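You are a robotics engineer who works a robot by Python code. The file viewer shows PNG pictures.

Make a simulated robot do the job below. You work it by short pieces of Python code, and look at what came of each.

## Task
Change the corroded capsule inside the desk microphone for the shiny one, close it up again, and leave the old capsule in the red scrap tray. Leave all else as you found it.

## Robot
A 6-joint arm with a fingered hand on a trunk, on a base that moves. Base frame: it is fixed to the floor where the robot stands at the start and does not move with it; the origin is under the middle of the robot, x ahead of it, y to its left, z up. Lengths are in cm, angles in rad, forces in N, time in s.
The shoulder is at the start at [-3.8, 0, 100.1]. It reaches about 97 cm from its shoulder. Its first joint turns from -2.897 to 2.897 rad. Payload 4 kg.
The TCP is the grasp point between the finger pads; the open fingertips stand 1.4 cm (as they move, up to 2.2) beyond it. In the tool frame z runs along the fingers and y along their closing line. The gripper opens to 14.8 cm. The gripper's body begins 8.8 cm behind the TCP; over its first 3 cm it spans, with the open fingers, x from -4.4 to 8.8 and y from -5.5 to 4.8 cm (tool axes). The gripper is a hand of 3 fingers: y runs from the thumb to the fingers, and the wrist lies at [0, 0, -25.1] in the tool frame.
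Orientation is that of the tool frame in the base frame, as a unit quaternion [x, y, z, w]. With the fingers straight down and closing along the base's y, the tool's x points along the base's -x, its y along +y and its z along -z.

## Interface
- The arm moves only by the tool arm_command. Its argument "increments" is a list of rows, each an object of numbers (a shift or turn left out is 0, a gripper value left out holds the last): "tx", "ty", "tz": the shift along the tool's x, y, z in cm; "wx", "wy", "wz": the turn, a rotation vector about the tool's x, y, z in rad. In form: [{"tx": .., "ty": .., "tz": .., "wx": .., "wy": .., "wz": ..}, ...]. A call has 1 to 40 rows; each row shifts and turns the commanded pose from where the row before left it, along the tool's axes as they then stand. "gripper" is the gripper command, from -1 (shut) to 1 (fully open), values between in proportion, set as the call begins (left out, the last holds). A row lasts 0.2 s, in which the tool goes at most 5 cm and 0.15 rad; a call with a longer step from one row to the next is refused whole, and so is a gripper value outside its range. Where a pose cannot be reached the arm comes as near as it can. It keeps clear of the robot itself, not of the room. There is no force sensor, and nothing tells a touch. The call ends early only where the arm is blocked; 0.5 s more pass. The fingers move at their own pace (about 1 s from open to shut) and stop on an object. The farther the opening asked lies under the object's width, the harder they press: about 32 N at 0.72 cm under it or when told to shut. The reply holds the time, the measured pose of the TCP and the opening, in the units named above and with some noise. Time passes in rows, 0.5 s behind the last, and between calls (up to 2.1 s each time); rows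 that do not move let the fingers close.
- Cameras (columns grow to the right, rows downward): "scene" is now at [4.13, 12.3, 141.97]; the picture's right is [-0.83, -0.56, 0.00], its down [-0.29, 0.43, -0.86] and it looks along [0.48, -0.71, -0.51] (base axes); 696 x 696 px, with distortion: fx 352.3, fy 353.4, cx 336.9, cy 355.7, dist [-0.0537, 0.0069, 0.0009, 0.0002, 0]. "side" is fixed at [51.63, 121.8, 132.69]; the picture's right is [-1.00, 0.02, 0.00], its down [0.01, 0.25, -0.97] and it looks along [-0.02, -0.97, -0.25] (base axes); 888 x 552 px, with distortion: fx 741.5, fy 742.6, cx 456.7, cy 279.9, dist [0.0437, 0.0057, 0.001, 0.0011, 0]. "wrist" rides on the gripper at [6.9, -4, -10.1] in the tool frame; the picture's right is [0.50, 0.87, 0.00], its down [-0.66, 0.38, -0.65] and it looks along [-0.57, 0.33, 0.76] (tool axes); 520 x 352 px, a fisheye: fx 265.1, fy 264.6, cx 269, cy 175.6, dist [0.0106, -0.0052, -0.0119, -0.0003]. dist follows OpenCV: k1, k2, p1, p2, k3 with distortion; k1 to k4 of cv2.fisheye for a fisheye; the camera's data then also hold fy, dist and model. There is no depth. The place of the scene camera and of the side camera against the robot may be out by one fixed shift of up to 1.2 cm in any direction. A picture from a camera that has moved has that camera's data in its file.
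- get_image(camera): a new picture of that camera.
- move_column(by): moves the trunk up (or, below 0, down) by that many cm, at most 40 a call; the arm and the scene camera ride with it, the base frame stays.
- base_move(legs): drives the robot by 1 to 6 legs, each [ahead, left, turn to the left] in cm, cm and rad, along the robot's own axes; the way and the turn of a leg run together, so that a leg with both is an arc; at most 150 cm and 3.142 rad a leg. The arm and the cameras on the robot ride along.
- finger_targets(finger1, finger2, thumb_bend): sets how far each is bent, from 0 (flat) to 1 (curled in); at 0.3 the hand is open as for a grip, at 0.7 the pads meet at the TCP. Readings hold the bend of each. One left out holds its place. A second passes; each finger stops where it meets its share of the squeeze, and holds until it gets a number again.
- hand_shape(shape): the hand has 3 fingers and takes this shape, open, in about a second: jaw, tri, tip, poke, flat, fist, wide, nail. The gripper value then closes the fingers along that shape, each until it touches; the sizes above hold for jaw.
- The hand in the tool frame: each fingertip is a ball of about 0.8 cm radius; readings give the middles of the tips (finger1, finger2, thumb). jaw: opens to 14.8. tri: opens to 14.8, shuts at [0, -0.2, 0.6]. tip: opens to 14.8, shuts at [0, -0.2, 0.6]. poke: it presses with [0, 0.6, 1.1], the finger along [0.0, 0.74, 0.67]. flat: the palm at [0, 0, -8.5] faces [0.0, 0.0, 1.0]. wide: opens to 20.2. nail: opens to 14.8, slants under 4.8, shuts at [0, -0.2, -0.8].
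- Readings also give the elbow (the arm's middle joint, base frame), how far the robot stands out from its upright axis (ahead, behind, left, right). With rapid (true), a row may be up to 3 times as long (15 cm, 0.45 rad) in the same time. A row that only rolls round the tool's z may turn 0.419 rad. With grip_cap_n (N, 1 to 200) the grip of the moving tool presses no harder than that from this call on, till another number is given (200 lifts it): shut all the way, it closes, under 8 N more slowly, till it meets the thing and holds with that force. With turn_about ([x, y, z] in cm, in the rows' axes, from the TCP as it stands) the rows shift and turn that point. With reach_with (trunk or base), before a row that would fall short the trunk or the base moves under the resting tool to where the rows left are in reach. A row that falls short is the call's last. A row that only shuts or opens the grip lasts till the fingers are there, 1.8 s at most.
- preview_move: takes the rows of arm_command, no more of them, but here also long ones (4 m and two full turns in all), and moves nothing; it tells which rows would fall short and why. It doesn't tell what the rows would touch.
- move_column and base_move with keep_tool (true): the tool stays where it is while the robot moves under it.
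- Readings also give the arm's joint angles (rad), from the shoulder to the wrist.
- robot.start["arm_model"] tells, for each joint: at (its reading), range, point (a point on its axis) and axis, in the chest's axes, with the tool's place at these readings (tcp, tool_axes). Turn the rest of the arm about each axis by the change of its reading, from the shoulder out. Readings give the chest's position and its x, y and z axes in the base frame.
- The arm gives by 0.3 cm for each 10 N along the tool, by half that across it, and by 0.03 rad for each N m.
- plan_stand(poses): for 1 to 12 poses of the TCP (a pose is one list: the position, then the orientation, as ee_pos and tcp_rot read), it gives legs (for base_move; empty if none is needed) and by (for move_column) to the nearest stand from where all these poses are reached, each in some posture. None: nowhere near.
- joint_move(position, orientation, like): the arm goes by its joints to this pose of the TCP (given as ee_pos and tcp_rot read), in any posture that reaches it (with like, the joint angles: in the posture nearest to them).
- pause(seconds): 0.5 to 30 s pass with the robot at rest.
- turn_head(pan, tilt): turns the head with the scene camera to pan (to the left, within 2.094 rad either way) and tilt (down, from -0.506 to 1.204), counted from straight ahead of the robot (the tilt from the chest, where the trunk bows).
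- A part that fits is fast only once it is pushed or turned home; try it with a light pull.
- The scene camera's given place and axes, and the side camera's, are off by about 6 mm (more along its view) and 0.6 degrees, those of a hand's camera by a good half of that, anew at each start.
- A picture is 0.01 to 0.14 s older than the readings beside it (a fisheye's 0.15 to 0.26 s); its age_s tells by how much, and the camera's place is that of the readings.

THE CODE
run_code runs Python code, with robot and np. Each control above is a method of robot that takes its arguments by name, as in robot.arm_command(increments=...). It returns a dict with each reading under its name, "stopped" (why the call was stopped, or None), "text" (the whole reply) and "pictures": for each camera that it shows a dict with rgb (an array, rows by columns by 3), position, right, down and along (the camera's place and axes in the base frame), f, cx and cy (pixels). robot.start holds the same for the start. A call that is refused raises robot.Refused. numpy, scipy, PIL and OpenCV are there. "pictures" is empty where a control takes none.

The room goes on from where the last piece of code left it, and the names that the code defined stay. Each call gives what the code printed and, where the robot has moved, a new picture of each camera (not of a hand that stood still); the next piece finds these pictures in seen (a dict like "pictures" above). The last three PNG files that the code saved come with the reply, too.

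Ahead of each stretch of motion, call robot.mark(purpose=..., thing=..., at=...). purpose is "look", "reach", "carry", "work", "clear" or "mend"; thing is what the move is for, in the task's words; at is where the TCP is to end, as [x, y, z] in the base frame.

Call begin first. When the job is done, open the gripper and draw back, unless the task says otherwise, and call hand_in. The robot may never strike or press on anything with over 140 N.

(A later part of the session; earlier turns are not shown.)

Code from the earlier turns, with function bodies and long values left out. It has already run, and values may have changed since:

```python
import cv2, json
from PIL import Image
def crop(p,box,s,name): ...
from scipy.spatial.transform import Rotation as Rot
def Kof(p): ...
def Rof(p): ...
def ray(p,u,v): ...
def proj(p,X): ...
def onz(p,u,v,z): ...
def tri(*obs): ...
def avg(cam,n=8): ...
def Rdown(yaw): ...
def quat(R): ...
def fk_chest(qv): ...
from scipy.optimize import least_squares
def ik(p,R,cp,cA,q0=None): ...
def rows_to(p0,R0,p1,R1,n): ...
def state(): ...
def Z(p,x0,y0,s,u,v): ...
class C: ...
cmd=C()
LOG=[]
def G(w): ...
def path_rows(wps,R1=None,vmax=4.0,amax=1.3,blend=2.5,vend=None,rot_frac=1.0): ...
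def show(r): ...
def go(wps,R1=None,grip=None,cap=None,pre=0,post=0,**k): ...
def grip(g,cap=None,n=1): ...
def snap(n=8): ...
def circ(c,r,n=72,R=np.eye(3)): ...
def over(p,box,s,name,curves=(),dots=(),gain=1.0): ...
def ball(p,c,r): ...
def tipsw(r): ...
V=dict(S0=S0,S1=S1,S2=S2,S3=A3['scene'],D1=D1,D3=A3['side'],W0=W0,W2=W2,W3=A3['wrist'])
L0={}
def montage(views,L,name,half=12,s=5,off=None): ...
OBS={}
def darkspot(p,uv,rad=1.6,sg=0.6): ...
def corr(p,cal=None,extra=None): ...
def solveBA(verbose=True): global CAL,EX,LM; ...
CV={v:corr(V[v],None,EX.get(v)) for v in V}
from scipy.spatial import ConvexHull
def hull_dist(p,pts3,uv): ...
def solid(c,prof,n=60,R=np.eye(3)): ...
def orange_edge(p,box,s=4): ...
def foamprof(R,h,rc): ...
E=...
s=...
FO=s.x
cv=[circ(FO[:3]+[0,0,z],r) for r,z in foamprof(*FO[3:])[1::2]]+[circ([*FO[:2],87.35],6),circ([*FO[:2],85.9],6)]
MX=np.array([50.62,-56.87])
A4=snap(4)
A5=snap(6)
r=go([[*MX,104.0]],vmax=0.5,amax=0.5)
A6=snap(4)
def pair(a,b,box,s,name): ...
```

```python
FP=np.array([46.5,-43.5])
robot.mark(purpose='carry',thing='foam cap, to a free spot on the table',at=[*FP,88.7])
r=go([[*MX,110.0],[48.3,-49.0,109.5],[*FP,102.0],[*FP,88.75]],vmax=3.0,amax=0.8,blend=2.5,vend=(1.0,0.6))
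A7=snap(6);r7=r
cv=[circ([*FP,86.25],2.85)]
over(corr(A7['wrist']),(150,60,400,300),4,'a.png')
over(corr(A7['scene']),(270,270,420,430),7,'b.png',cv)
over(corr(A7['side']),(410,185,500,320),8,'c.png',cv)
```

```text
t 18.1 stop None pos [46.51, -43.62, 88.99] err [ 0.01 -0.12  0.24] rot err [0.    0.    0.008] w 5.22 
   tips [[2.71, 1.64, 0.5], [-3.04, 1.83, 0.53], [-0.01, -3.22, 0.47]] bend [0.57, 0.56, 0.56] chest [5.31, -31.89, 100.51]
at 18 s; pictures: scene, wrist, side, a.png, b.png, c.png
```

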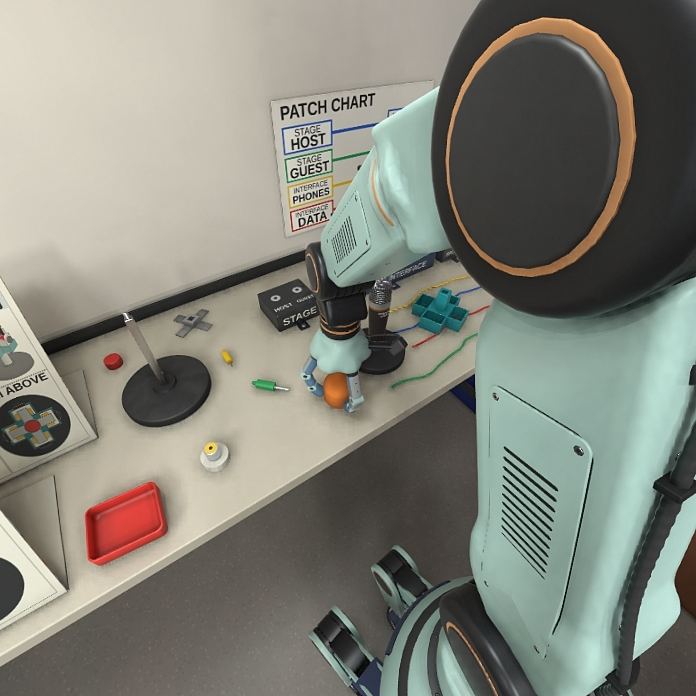

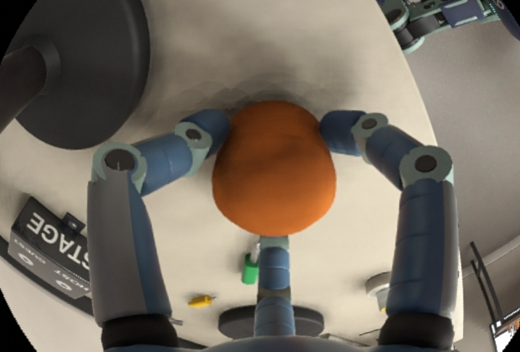

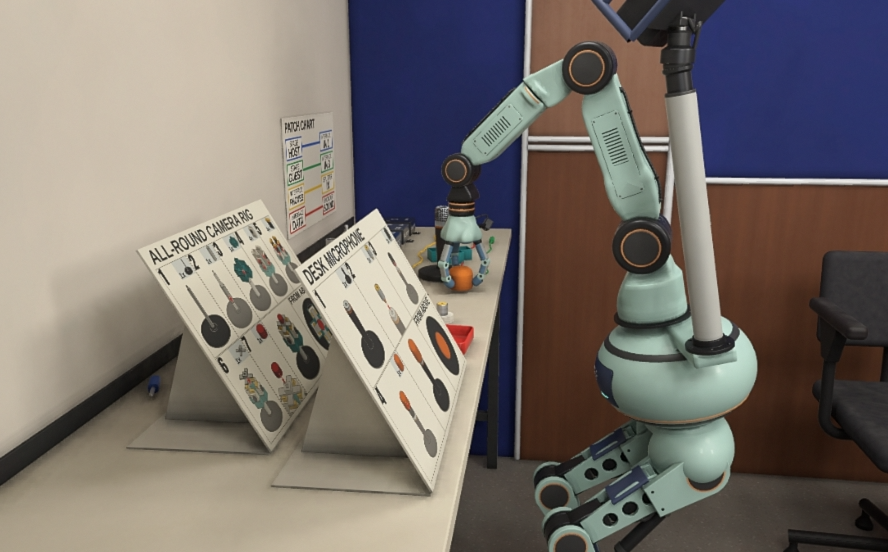

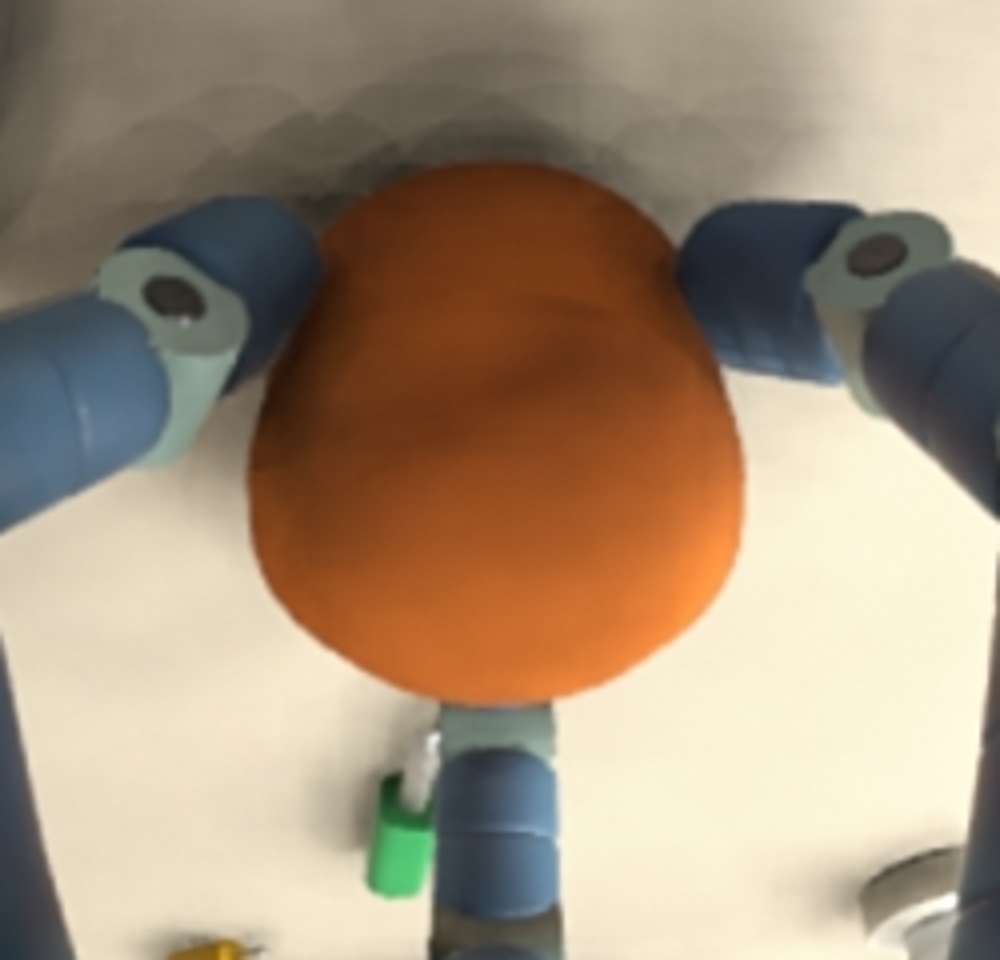

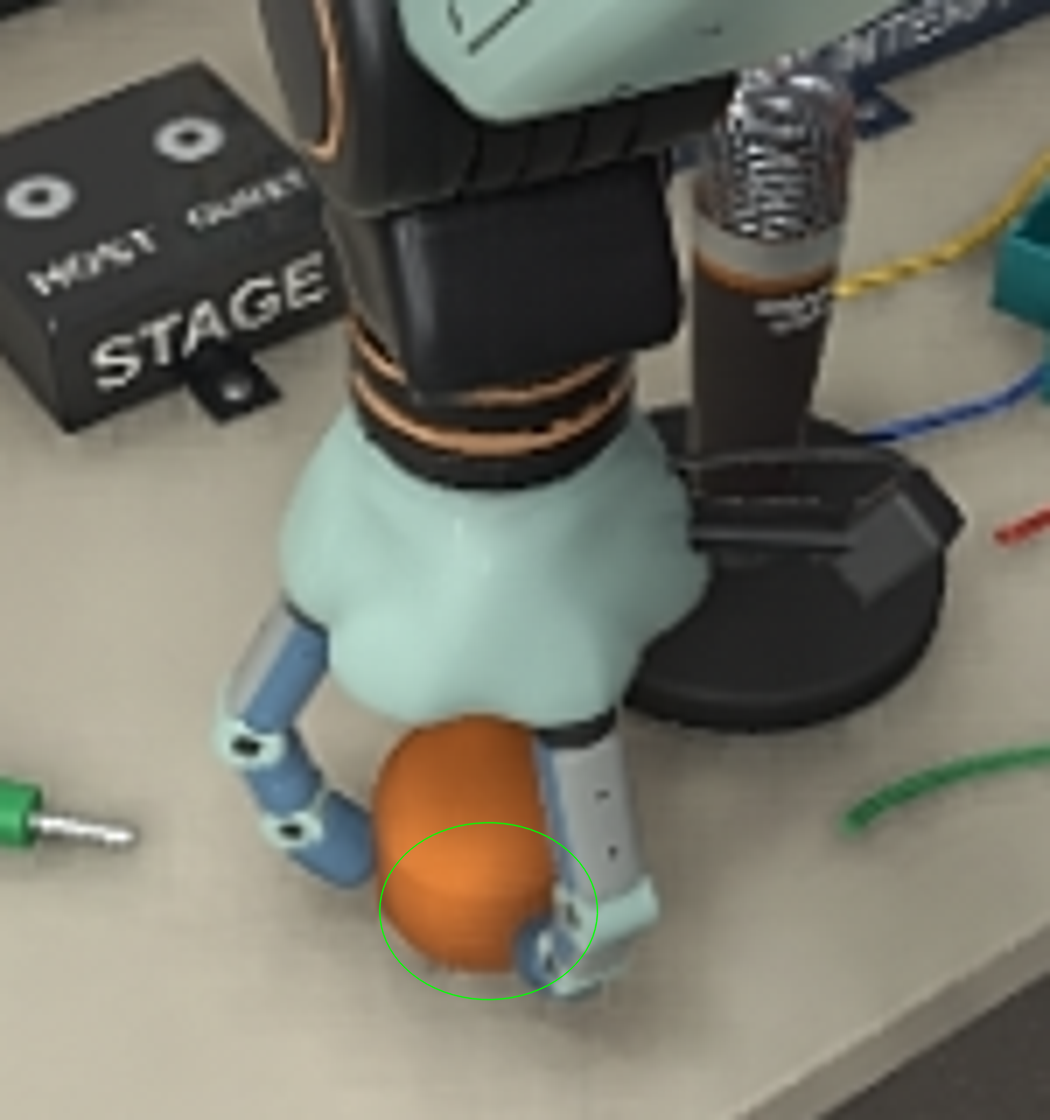

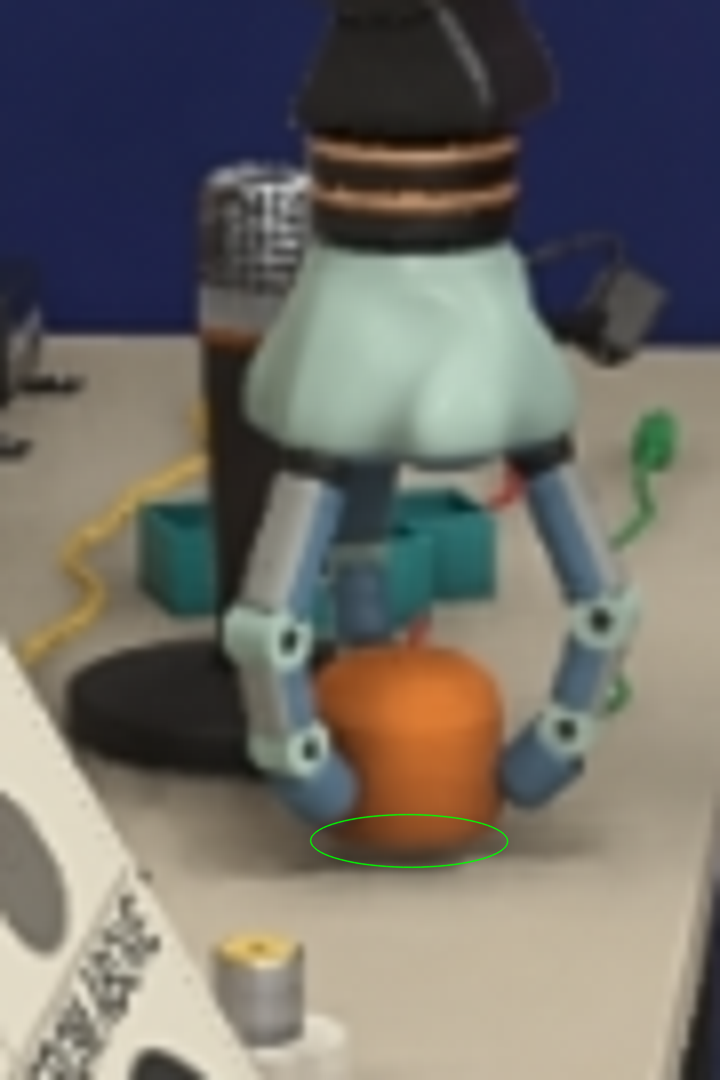

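```python
r=go([[*FP,88.45]],vmax=0.4)
A8=snap(3);r8=r
robot.mark(purpose='clear',thing='foam cap',at=[*FP,97])
r=grip(G(7.8),n=1)
A9=snap(6);r9=r
robot.mark(purpose='reach',thing='grille of the microphone',at=[*MX,102.3])
r=go([[*FP,102.0],[48.0,-48.5,109.0],[*MX,109.0],[*MX,107.0]],vmax=3.5,amax=1.0,blend=3)
A10=snap(8);r10=r
over(corr(A10['wrist']),(180,0,370,220),5,'a.png')
over(corr(A10['scene']),(300,225,425,420),6,'b.png')
over(corr(A10['side']),(410,170,490,300),9,'c.png')
```

```text
t 18.9 stop None pos [46.46, -43.68, 88.7] err [-0.04 -0.18  0.25] rot err [0.    0.    0.008] w 5.22 
   tips [[2.71, 1.64, 0.5], [-3.04, 1.83, 0.53], [-0.01, -3.22, 0.47]] bend [0.57, 0.56, 0.56] chest [5.31, -31.89, 100.51]
t 20.1 stop None pos [46.46, -43.67, 88.71] err [-0.04 -0.17  0.26] rot err [0.    0.    0.008] w 7.79 
   tips [[4.07, 2.29, 0.44], [-4.1, 2.4, 0.6], [-0.03, -4.62, 0.59]] bend [0.49, 0.49, 0.49] chest [5.31, -31.89, 100.51]
t 23.2 stop None pos [50.41, -56.94, 107.09] err [-0.21 -0.07  0.09] rot err [0.002 0.    0.008] w 7.83 
   tips [[4.07, 2.42, 0.54], [-4.02, 2.31, 0.6], [-0.03, -4.62, 0.59]] bend [0.49, 0.49, 0.49] chest [5.3, -31.89, 100.51]
at 23 s; pictures: scene, wrist, side, a.png, b.png, c.png
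```

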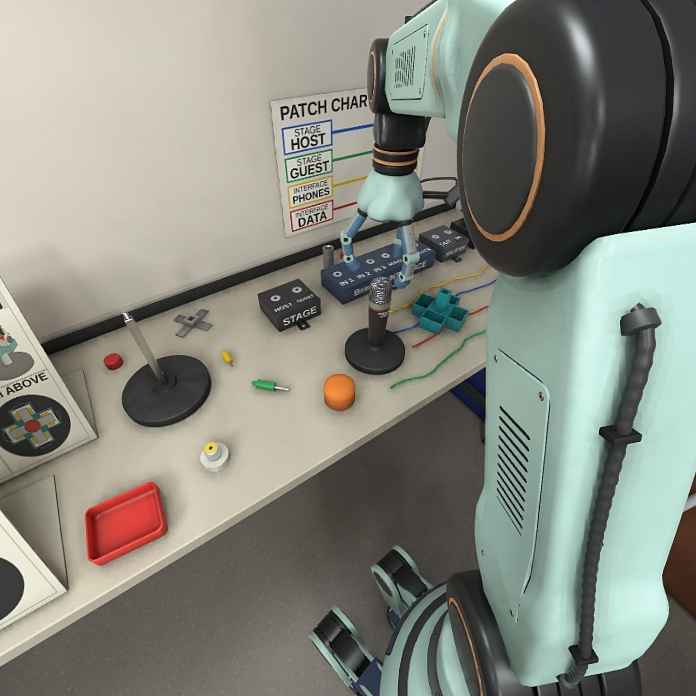

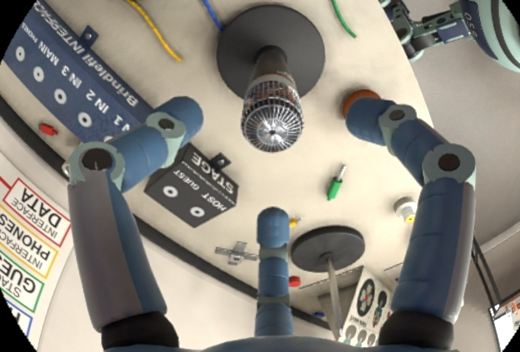

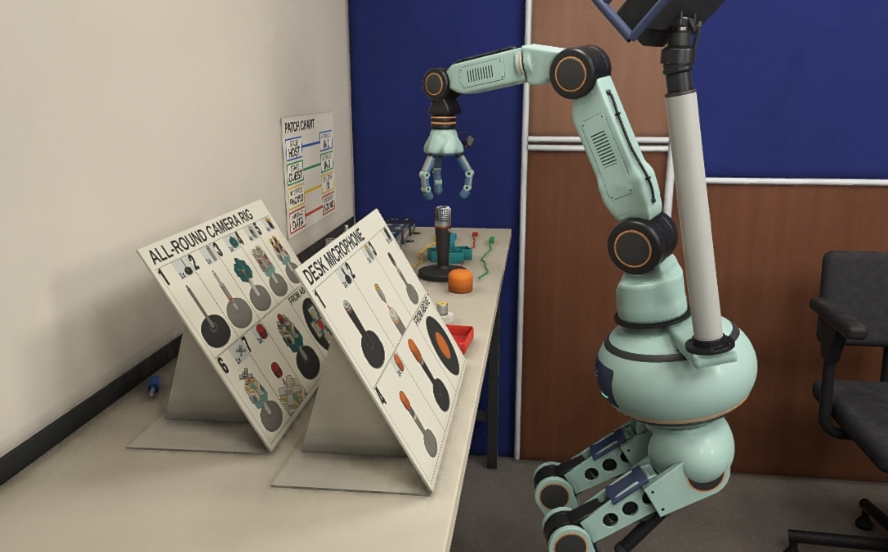

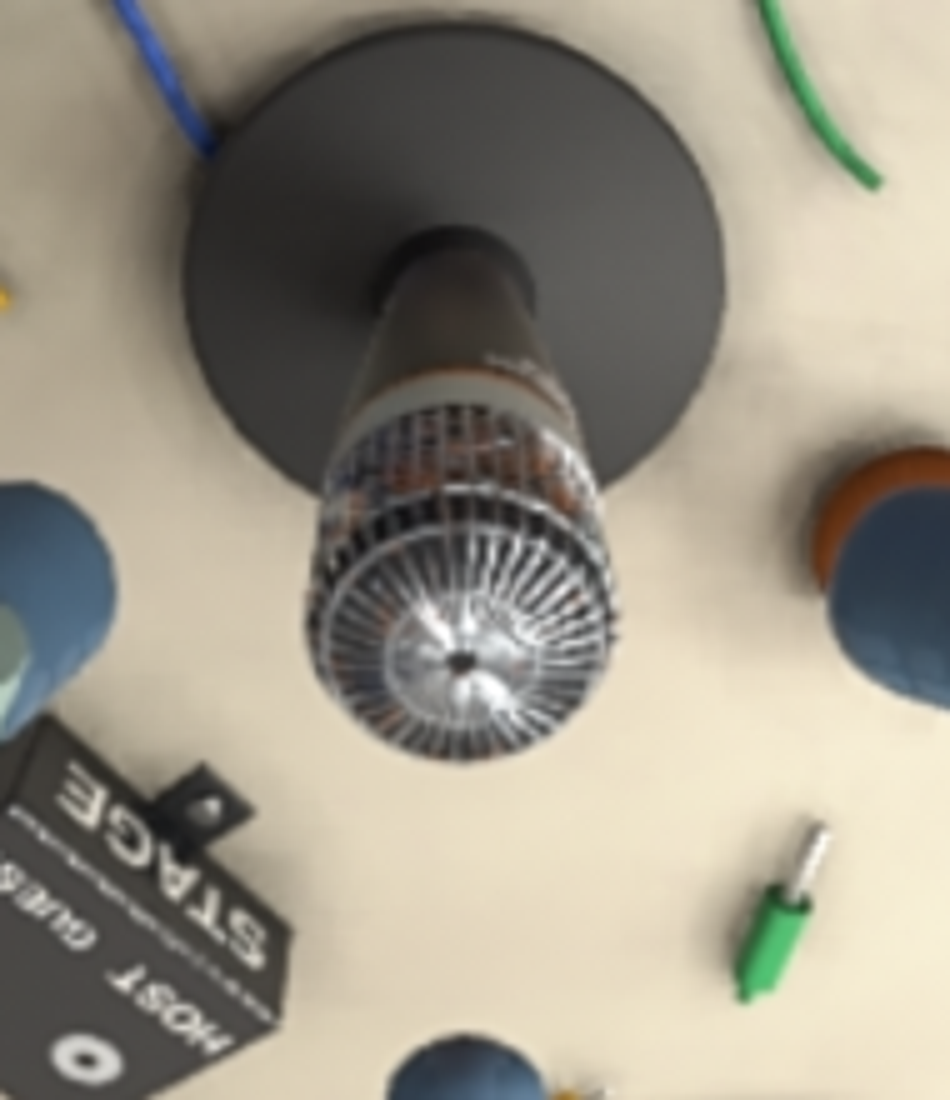

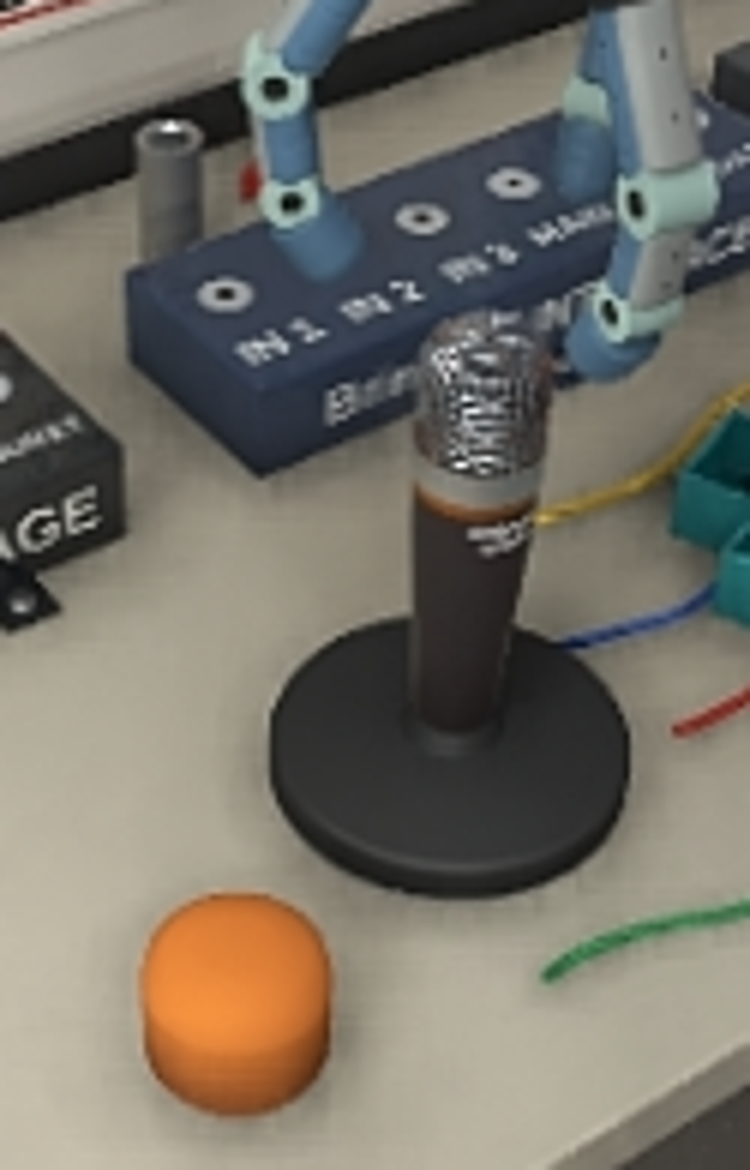

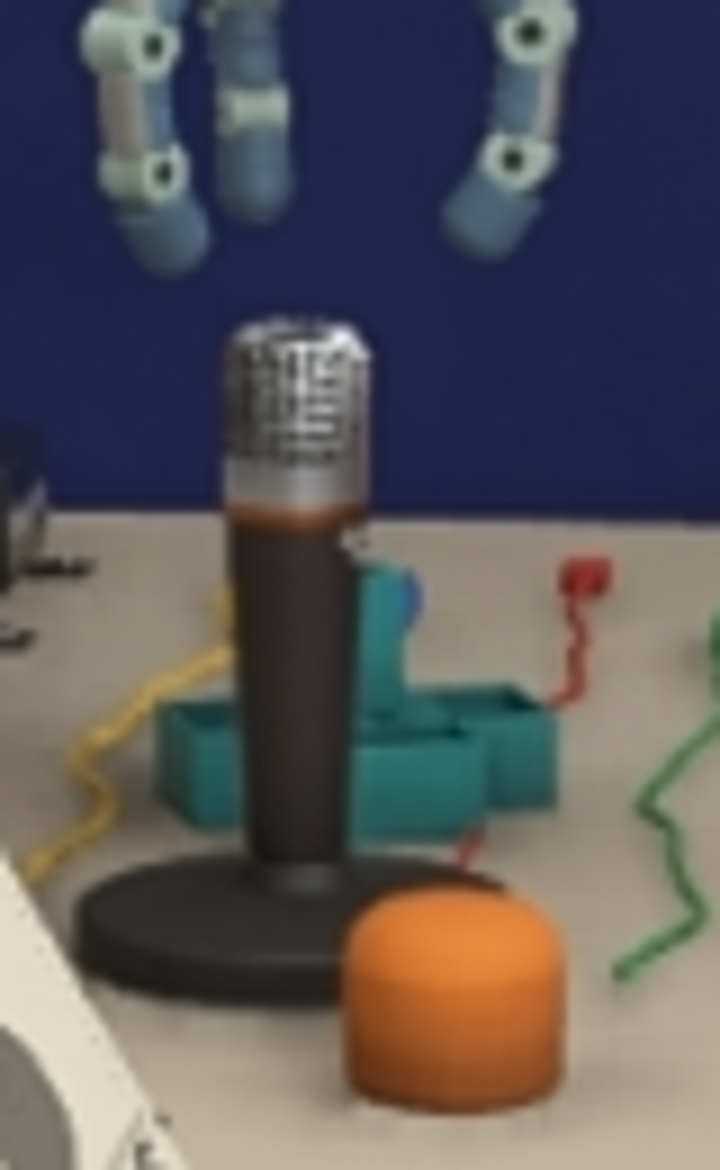

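```python
def addview(name,p,lms=None,rad=2.0):
    V[name]=p;c=corr(p);got=[]
    for l in (lms or ['host','guest','cap','j0','j1','j2','j3','j4']):
        uv=proj(c,LM[l])
        if not(8<uv[0]<p['rgb'].shape[1]-8 and 8<uv[1]<p['rgb'].shape[0]-8): continue
        u2=darkspot(p,uv,rad,.8 if p['model']=='fisheye' else .3)
        if np.allclose(u2,uv): continue
        g=p['rgb'][...,:2].astype(np.float32).mean(2)
        from scipy.ndimage import map_coordinates
        d=np.linalg.norm(LM[l]-c['position']);rr=0.62*p['f']/d
        a=np.linspace(0,2*np.pi,12,endpoint=False)
        ring=map_coordinates(g,[u2[1]+rr*np.sin(a),u2[0]+rr*np.cos(a)],order=1);ce=map_coordinates(g,[[u2[1]],[u2[0]]],order=1)[0]
        if np.percentile(ring,15)-ce>(12 if l=='cap' else 35): OBS[(name,l)]=u2;got.append((l,np.round(u2-uv,1)))
    print(name,got)
addview('W4',A4['wrist']);addview('W6',A6['wrist']);addview('W10',A10['wrist']);addview('W7',A7['wrist'])
L0.update(LM)
solveBA()
W10=corr(V['W10'],None,EX['W10'])
gt=darkspot(W10,np.array([180+461/5-.5,660/5-.5]),2,.8);print(gt)
for z in (103.4,103.6,103.8,104.0): print(onz(W10,*gt,z))
D10=corr(A10['side'],None,EX['D1'])
for v in (325,345,455,500,520): 
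    o,d=ray(D10,410+298/9-.5,170+v/9-.5);print(v,o+d*(-56.87-o[1])/d[1])
```

```text
W4 [('host', array([ 0.6, -1.3])), ('guest', array([ 0.6, -1.3])), ('j1', array([ 1.4, -1.1])), ('j2', array([ 1.5, -0.9])), ('j3', array([ 1.4, -1. ]))]
W6 [('host', array([0.3, 0.9])), ('guest', array([0.2, 1.2])), ('j1', array([-0.1,  1.3])), ('j2', array([-0.3,  1.4])), ('j3', array([-0.5,  1.2]))]
W10 [('host', array([-0.9,  0.7])), ('guest', array([-1.1,  0.8])), ('cap', array([-0.8,  0.4])), ('j1', array([-1.2,  0.9])), ('j2', array([-1.3,  1. ])), ('j3', array([-1.4,  0.9])), ('j4', array([-1.4,  1.2]))]
W7 []
cost 41.48533888721393 111
cal [-0.182  0.037  0.012 -0.003 -0.002 -0.002  0.373 -0.341  0.754 -0.013
 -0.008  0.002 -0.049  0.164 -0.115 -0.006  0.002 -0.002 -0.008  0.041
 -0.439]
sd [0.08  0.071 0.111 0.002 0.002 0.002 0.211 0.307 0.254 0.003 0.002 0.002
 0.322 0.33  0.535 0.003 0.002 0.005 0.232 0.226 0.38 ]
cap [ 50.981 -20.639  89.765] [0.086 0.099 0.105]
gend [ 41.824 -52.081  86.8  ] [0.102 0.109 0.136]
guest [ 73.709 -54.581  90.667] [0.107 0.09  0.122]
host [ 74.435 -49.149  90.664] [0.102 0.092 0.116]
j0 [ 72.265 -65.718  90.652] [0.147 0.119 0.153]
j1 [ 71.607 -70.653  90.663] [0.135 0.106 0.156]
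j2 [ 70.949 -75.603  90.667] [0.141 0.12  0.165]
j3 [ 70.338 -80.585  90.625] [0.189 0.171 0.215]
j4 [ 69.809 -85.699  90.457] [0.205 0.217 0.243]
rend [ 46.308 -63.735  86.468] [0.174 0.161 0.219]
yend [ 58.322 -64.34   86.485] [0.229 0.132 0.398]
D1 gend [ 0.561 -0.53 ]
S3 [ 0.131 -1.419]
S3 [ 1.063 -0.273]
S3 [0.323 0.678]
D3 [-0.679  0.034]
D3 [ 0.239 -0.466]
D3 [0.261 0.283]
W3 [-3.112  2.412]
W3 [-0.076 -2.664]
W3 [2.722 0.383]
[271.9 132.1]
[ 50.855 -56.642 103.4  ]
[ 50.771 -56.731 103.6  ]
[ 50.686 -56.819 103.8  ]
[ 50.602 -56.907 104.   ]
325 [ 50.536 -56.87  103.676]
345 [ 50.538 -56.87  103.132]
455 [ 50.546 -56.87  100.129]
500 [ 50.55  -56.87   98.892]
520 [ 50.551 -56.87   98.341]
at 23 s; pictures: none, as the robot has not moved
```

```python
robot.mark(purpose='reach',thing='grille of the microphone',at=[*MX,101.5])
r=go([[MX[0]+.15,MX[1]+.05,101.4]],grip=G(6.0),vmax=2.0,amax=0.8)
A11=snap(6);r11=r
r=grip(-1,cap=20)
A12=snap(6);r12=r
pair(A11['wrist'],A12['wrist'],(190,20,360,230),4,'a.png')
pair(A11['side'],A12['side'],(410,170,480,290),8,'b.png')
```

```text
t 24.6 stop None pos [50.65, -57.04, 101.45] err [-0.12 -0.22  0.05] rot err [0.002 0.    0.008] w 5.9 
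   tips [[3.2, 1.9, 0.63], [-3.26, 1.89, 0.64], [0.03, -3.8, 0.63]] bend [0.54, 0.54, 0.54] chest [5.31, -31.89, 100.51]
t 26.3 stop None pos [50.7, -57.02, 101.44] err [-0.07 -0.2   0.04] rot err [ 0.    -0.002  0.008] w 3.31 
   tips [[2.25, 1.27, 0.44], [-2.11, 1.21, 0.57], [0.04, -2.34, 0.47]] bend [0.61, 0.62, 0.61] chest [5.32, -31.89, 100.51]
at 26 s; pictures: scene, wrist, side, a.png, b.png
```

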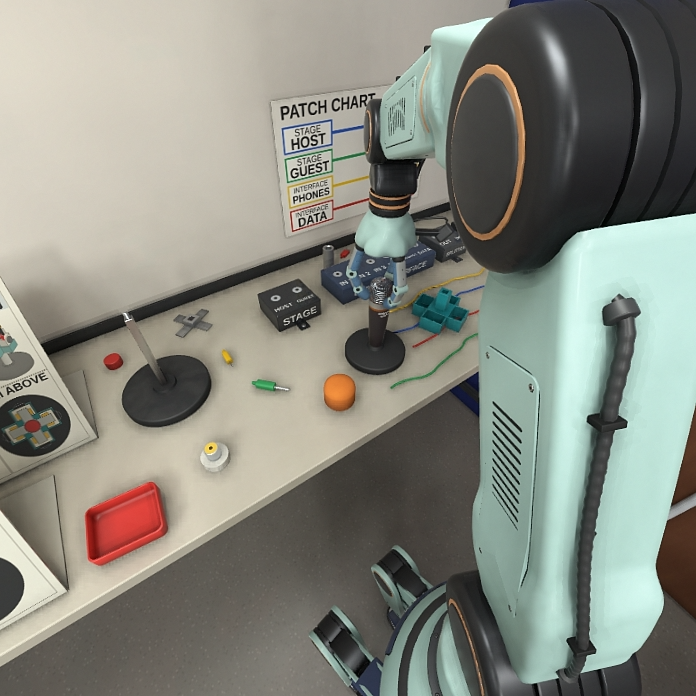

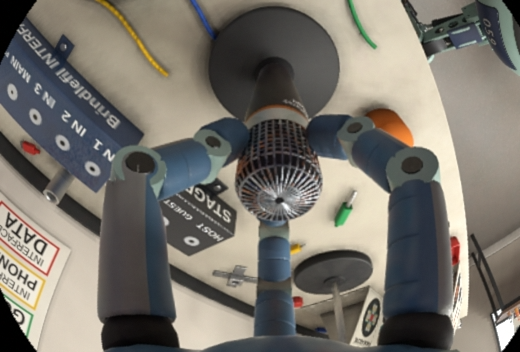

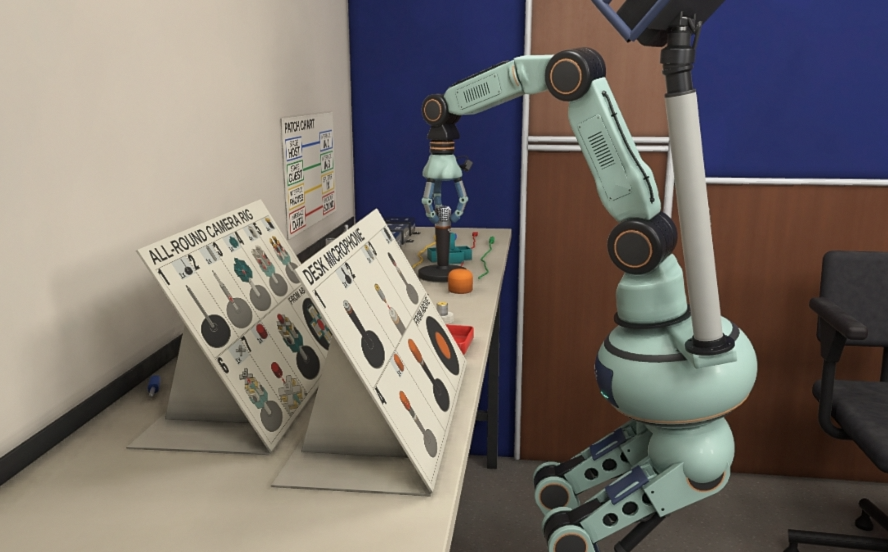

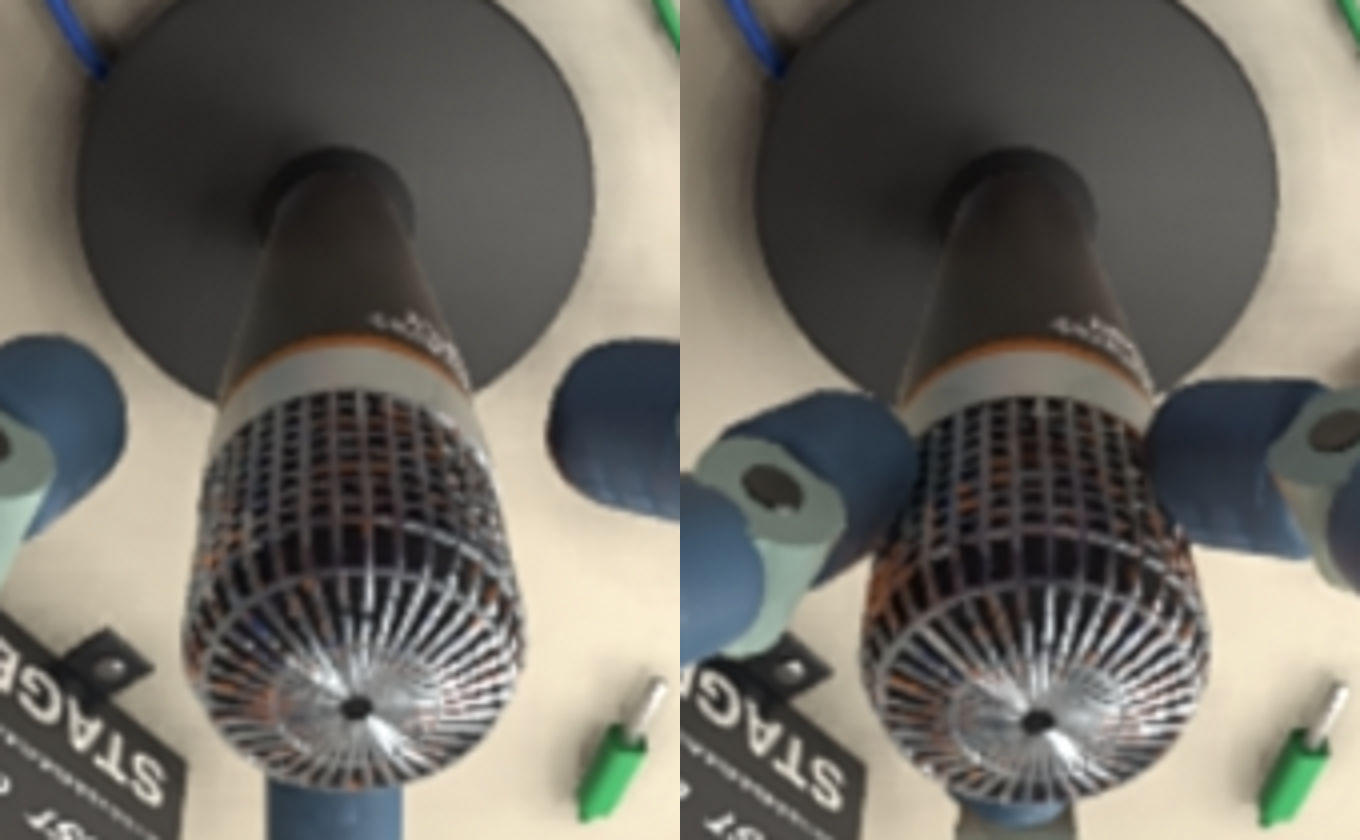

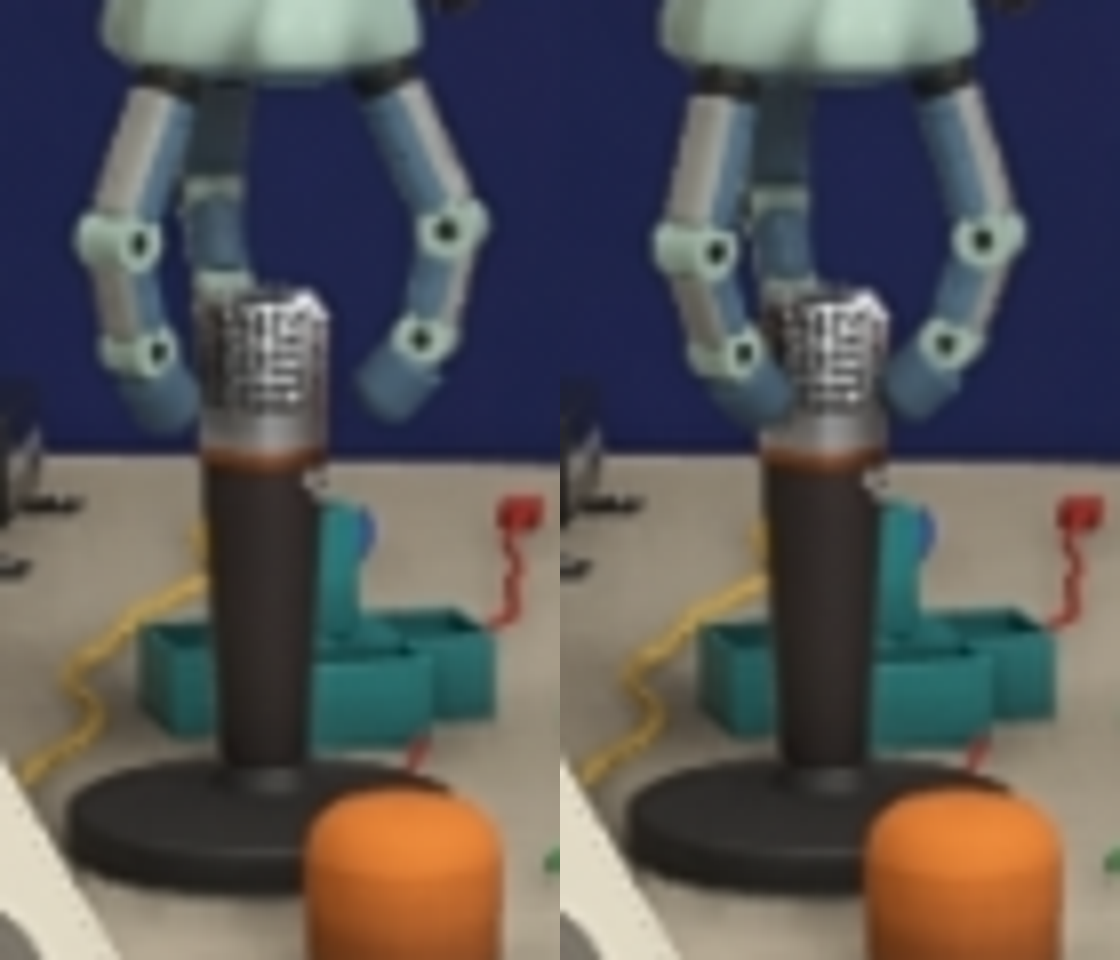

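```python
robot.mark(purpose='work',thing='pull the grille off the microphone',at=[*MX,107])
r=go([cmd.p+[0,0,1.0]],vmax=0.35,amax=0.5)
A13=snap(6);r13=r
pair(A12['wrist'],A13['wrist'],(190,0,360,230),4,'a.png')
pair(A12['side'],A13['side'],(410,170,480,290),8,'b.png')
pair(A12['scene'],A13['scene'],(335,245,425,385),7,'c.png')
```

```text
t 27.6 stop None pos [50.51, -57.06, 101.8] err [-0.26 -0.24 -0.6 ] rot err [0.    0.    0.008] w 3.23 
   tips [[2.26, 1.26, 0.59], [-1.95, 1.19, 0.6], [0.04, -2.34, 0.47]] bend [0.61, 0.62, 0.61] chest [5.38, -31.88, 100.57]
at 28 s; pictures: scene, wrist, side, a.png, b.png, c.png
```

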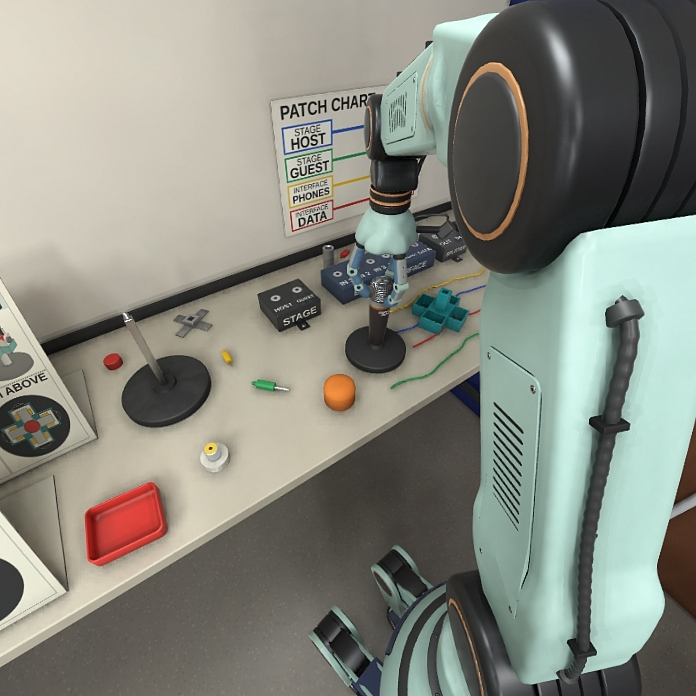

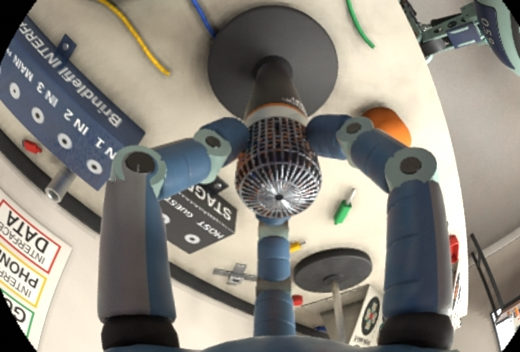

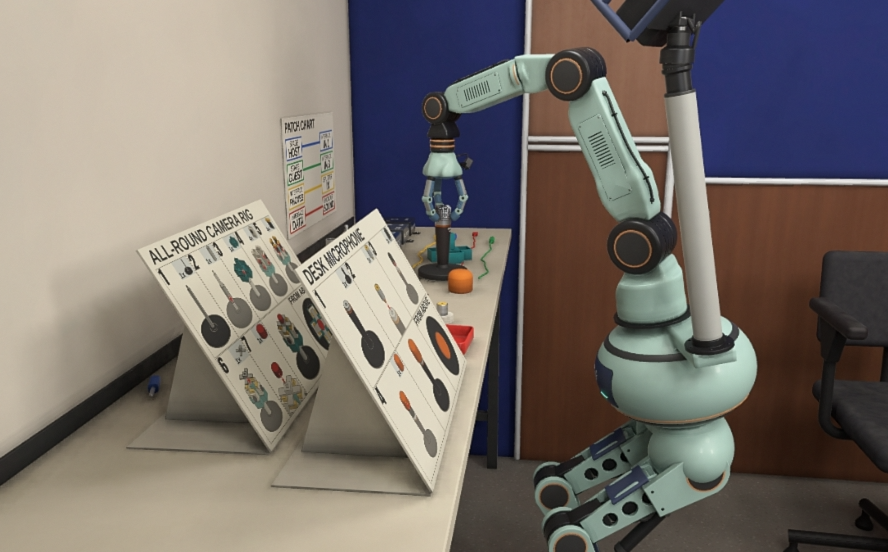

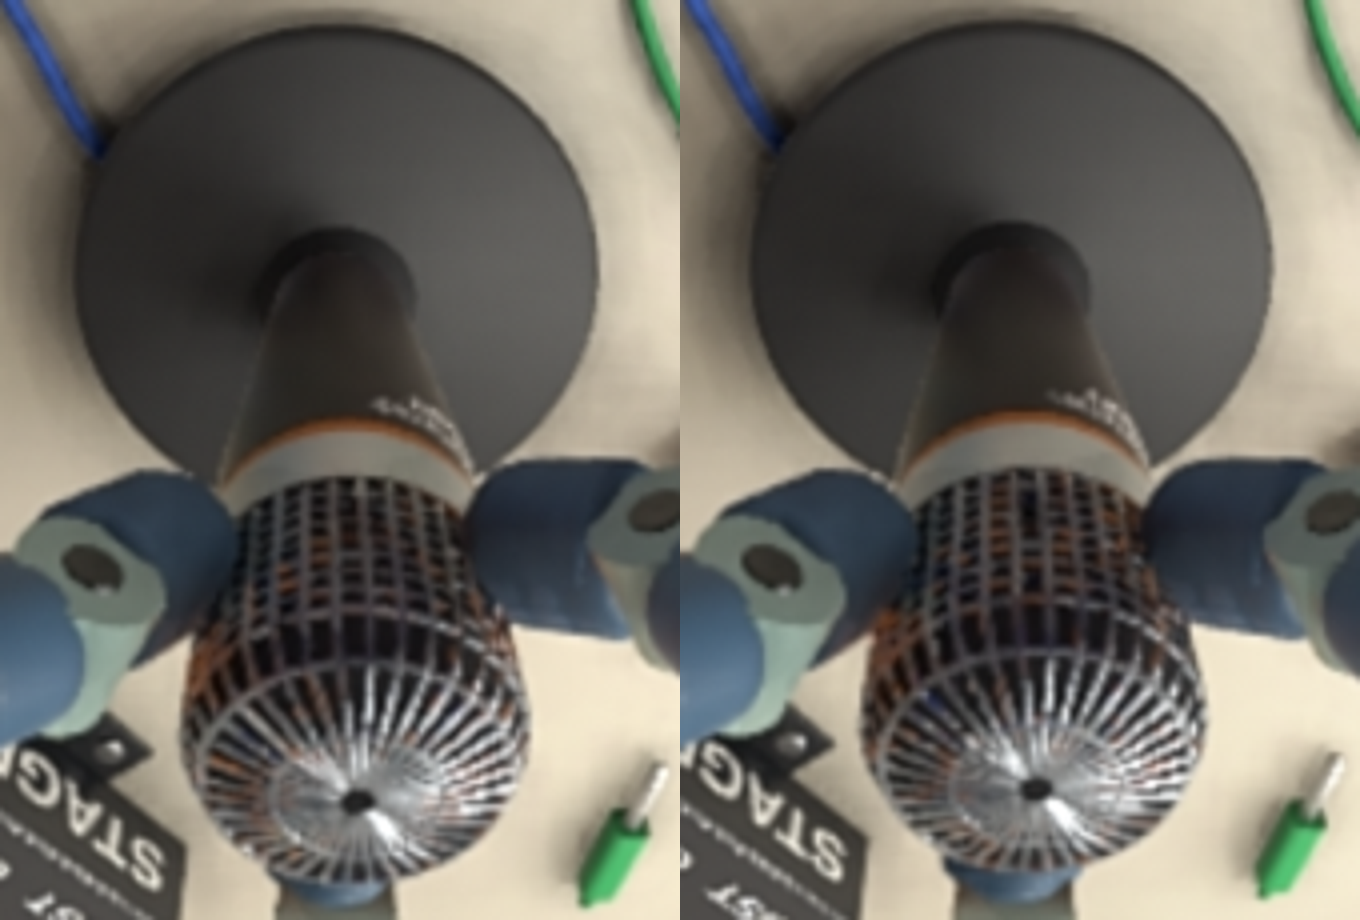

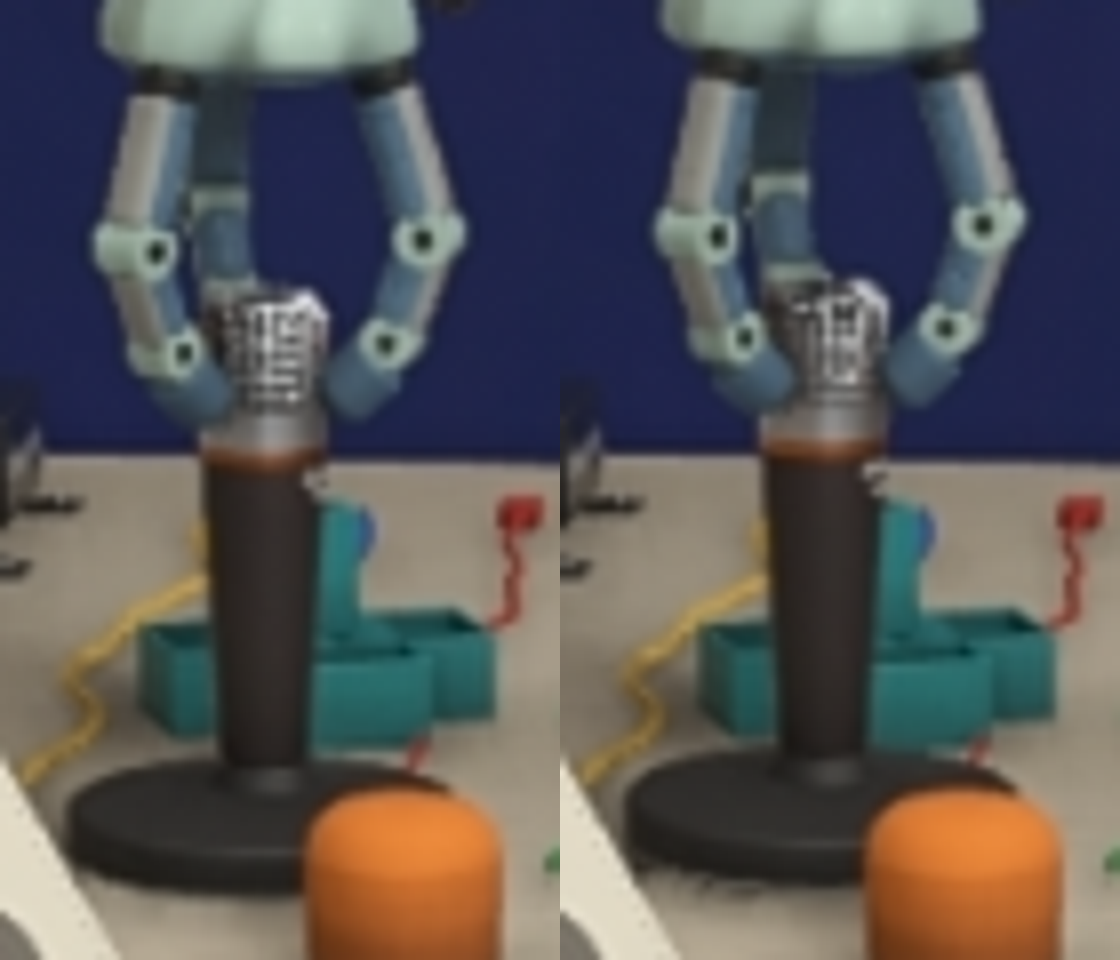

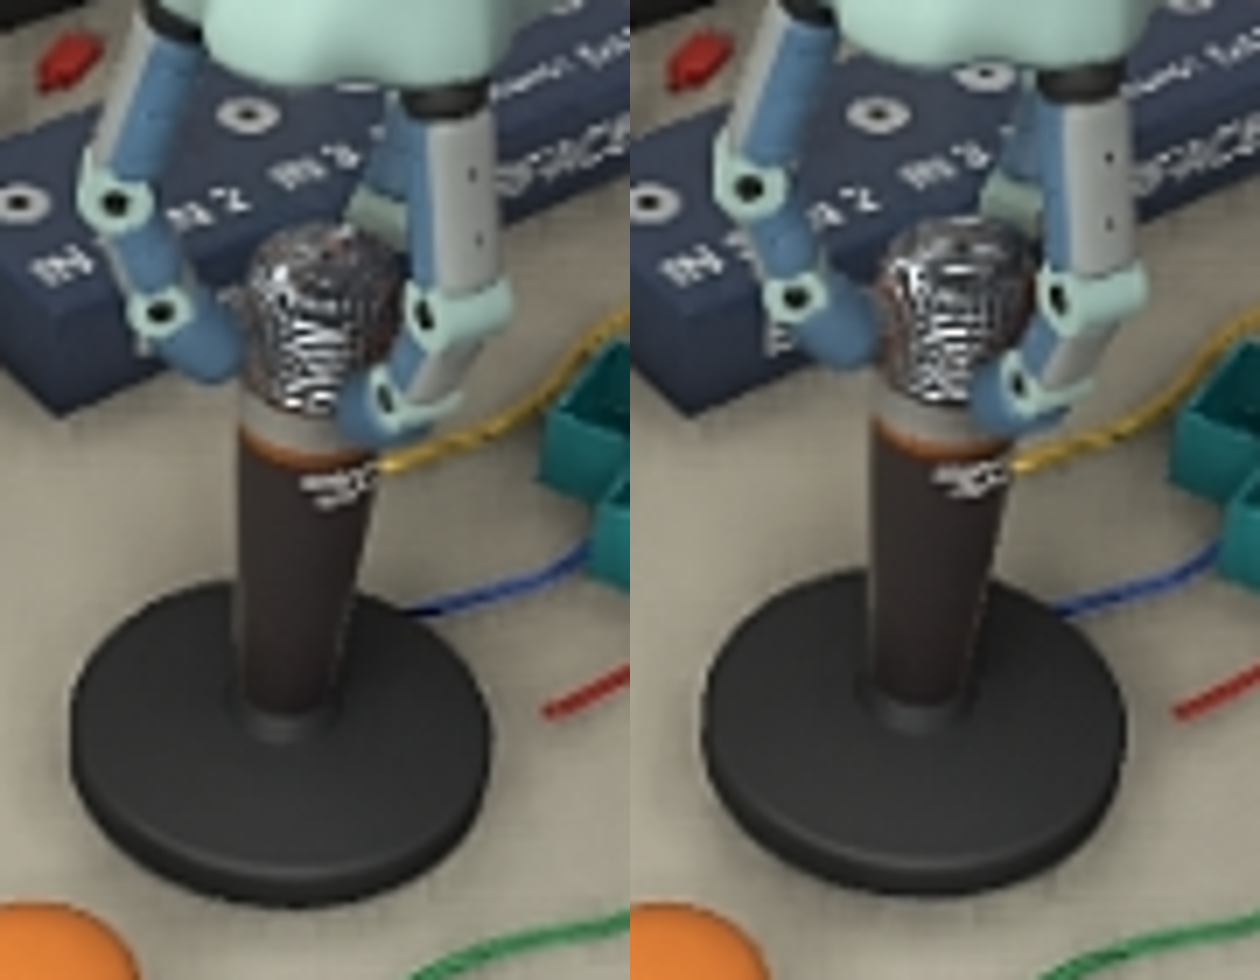

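```python
def turn(ang,dz=0.,step=0.2,grip=None,cap=None,dxy=(0,0),about=None):
    # ang: about the tool's z (positive = clockwise seen from above); dz: world up
    n=max(2,int(np.ceil(abs(ang)/step))+1)
    w=np.ones(n);w[0]=w[-1]=.5;w/=w.sum()
    rows=[];Rp=cmd.R.copy();D=np.array([dxy[0],dxy[1],dz])
    for k in w:
        d=Rp.T@(D*k);rows.append(dict(tx=float(d[0]),ty=float(d[1]),tz=float(d[2]),wz=float(ang*k)));Rp=Rp@Rot.from_rotvec([0,0,ang*k]).as_matrix()
    kw={}
    if grip is not None: kw['gripper']=grip
    if cap is not None: kw['grip_cap_n']=cap
    r=robot.arm_command(increments=rows,**kw);cmd.R=Rp;cmd.p=cmd.p+D;LOG.append(r);show(r)
    print('   q',r['joint angles'],r.get("joints allow a turn about the tool's z of"))
    if r['stopped']: print(r['text'])
    return r
robot.mark(purpose='work',thing='unscrew the grille',at=[*MX,101.4])
r=go([cmd.p+[0,0,-1.05]],vmax=0.5,amax=0.5)
A14=snap(4);r14=r
r=turn(-0.48,step=0.13)
A15=snap(6);r15=r
pair(A14['wrist'],A15['wrist'],(190,0,360,230),4,'a.png')
pair(A14['side'],A15['side'],(410,170,480,290),8,'b.png')
pair(A14['scene'],A15['scene'],(335,245,425,385),7,'c.png')
```

```text
t 28.9 stop None pos [50.86, -57.2, 101.44] err [ 0.09 -0.38  0.09] rot err [-0.002 -0.002  0.008] w 3.23 
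   tips [[2.24, 1.23, 0.62], [-1.97, 1.06, 0.62], [0.04, -2.34, 0.47]] bend [0.61, 0.62, 0.61] chest [5.34, -31.87, 100.57]
t 30.4 stop None pos [50.98, -56.99, 101.51] err [ 0.21 -0.17  0.16] rot err [-0.004 -0.001  0.004] w 3.24 
   tips [[2.26, 1.03, 0.58], [-1.92, 1.17, 0.56], [0.05, -2.25, 0.61]] bend [0.61, 0.63, 0.61] chest [5.41, -31.78, 100.66]
   q [0.593, 0.155, 0.0, 1.587, 0.115, 1.234, -2.939] [5.934, 0.0]
at 30 s; pictures: scene, wrist, side, a.png, b.png, c.png
```

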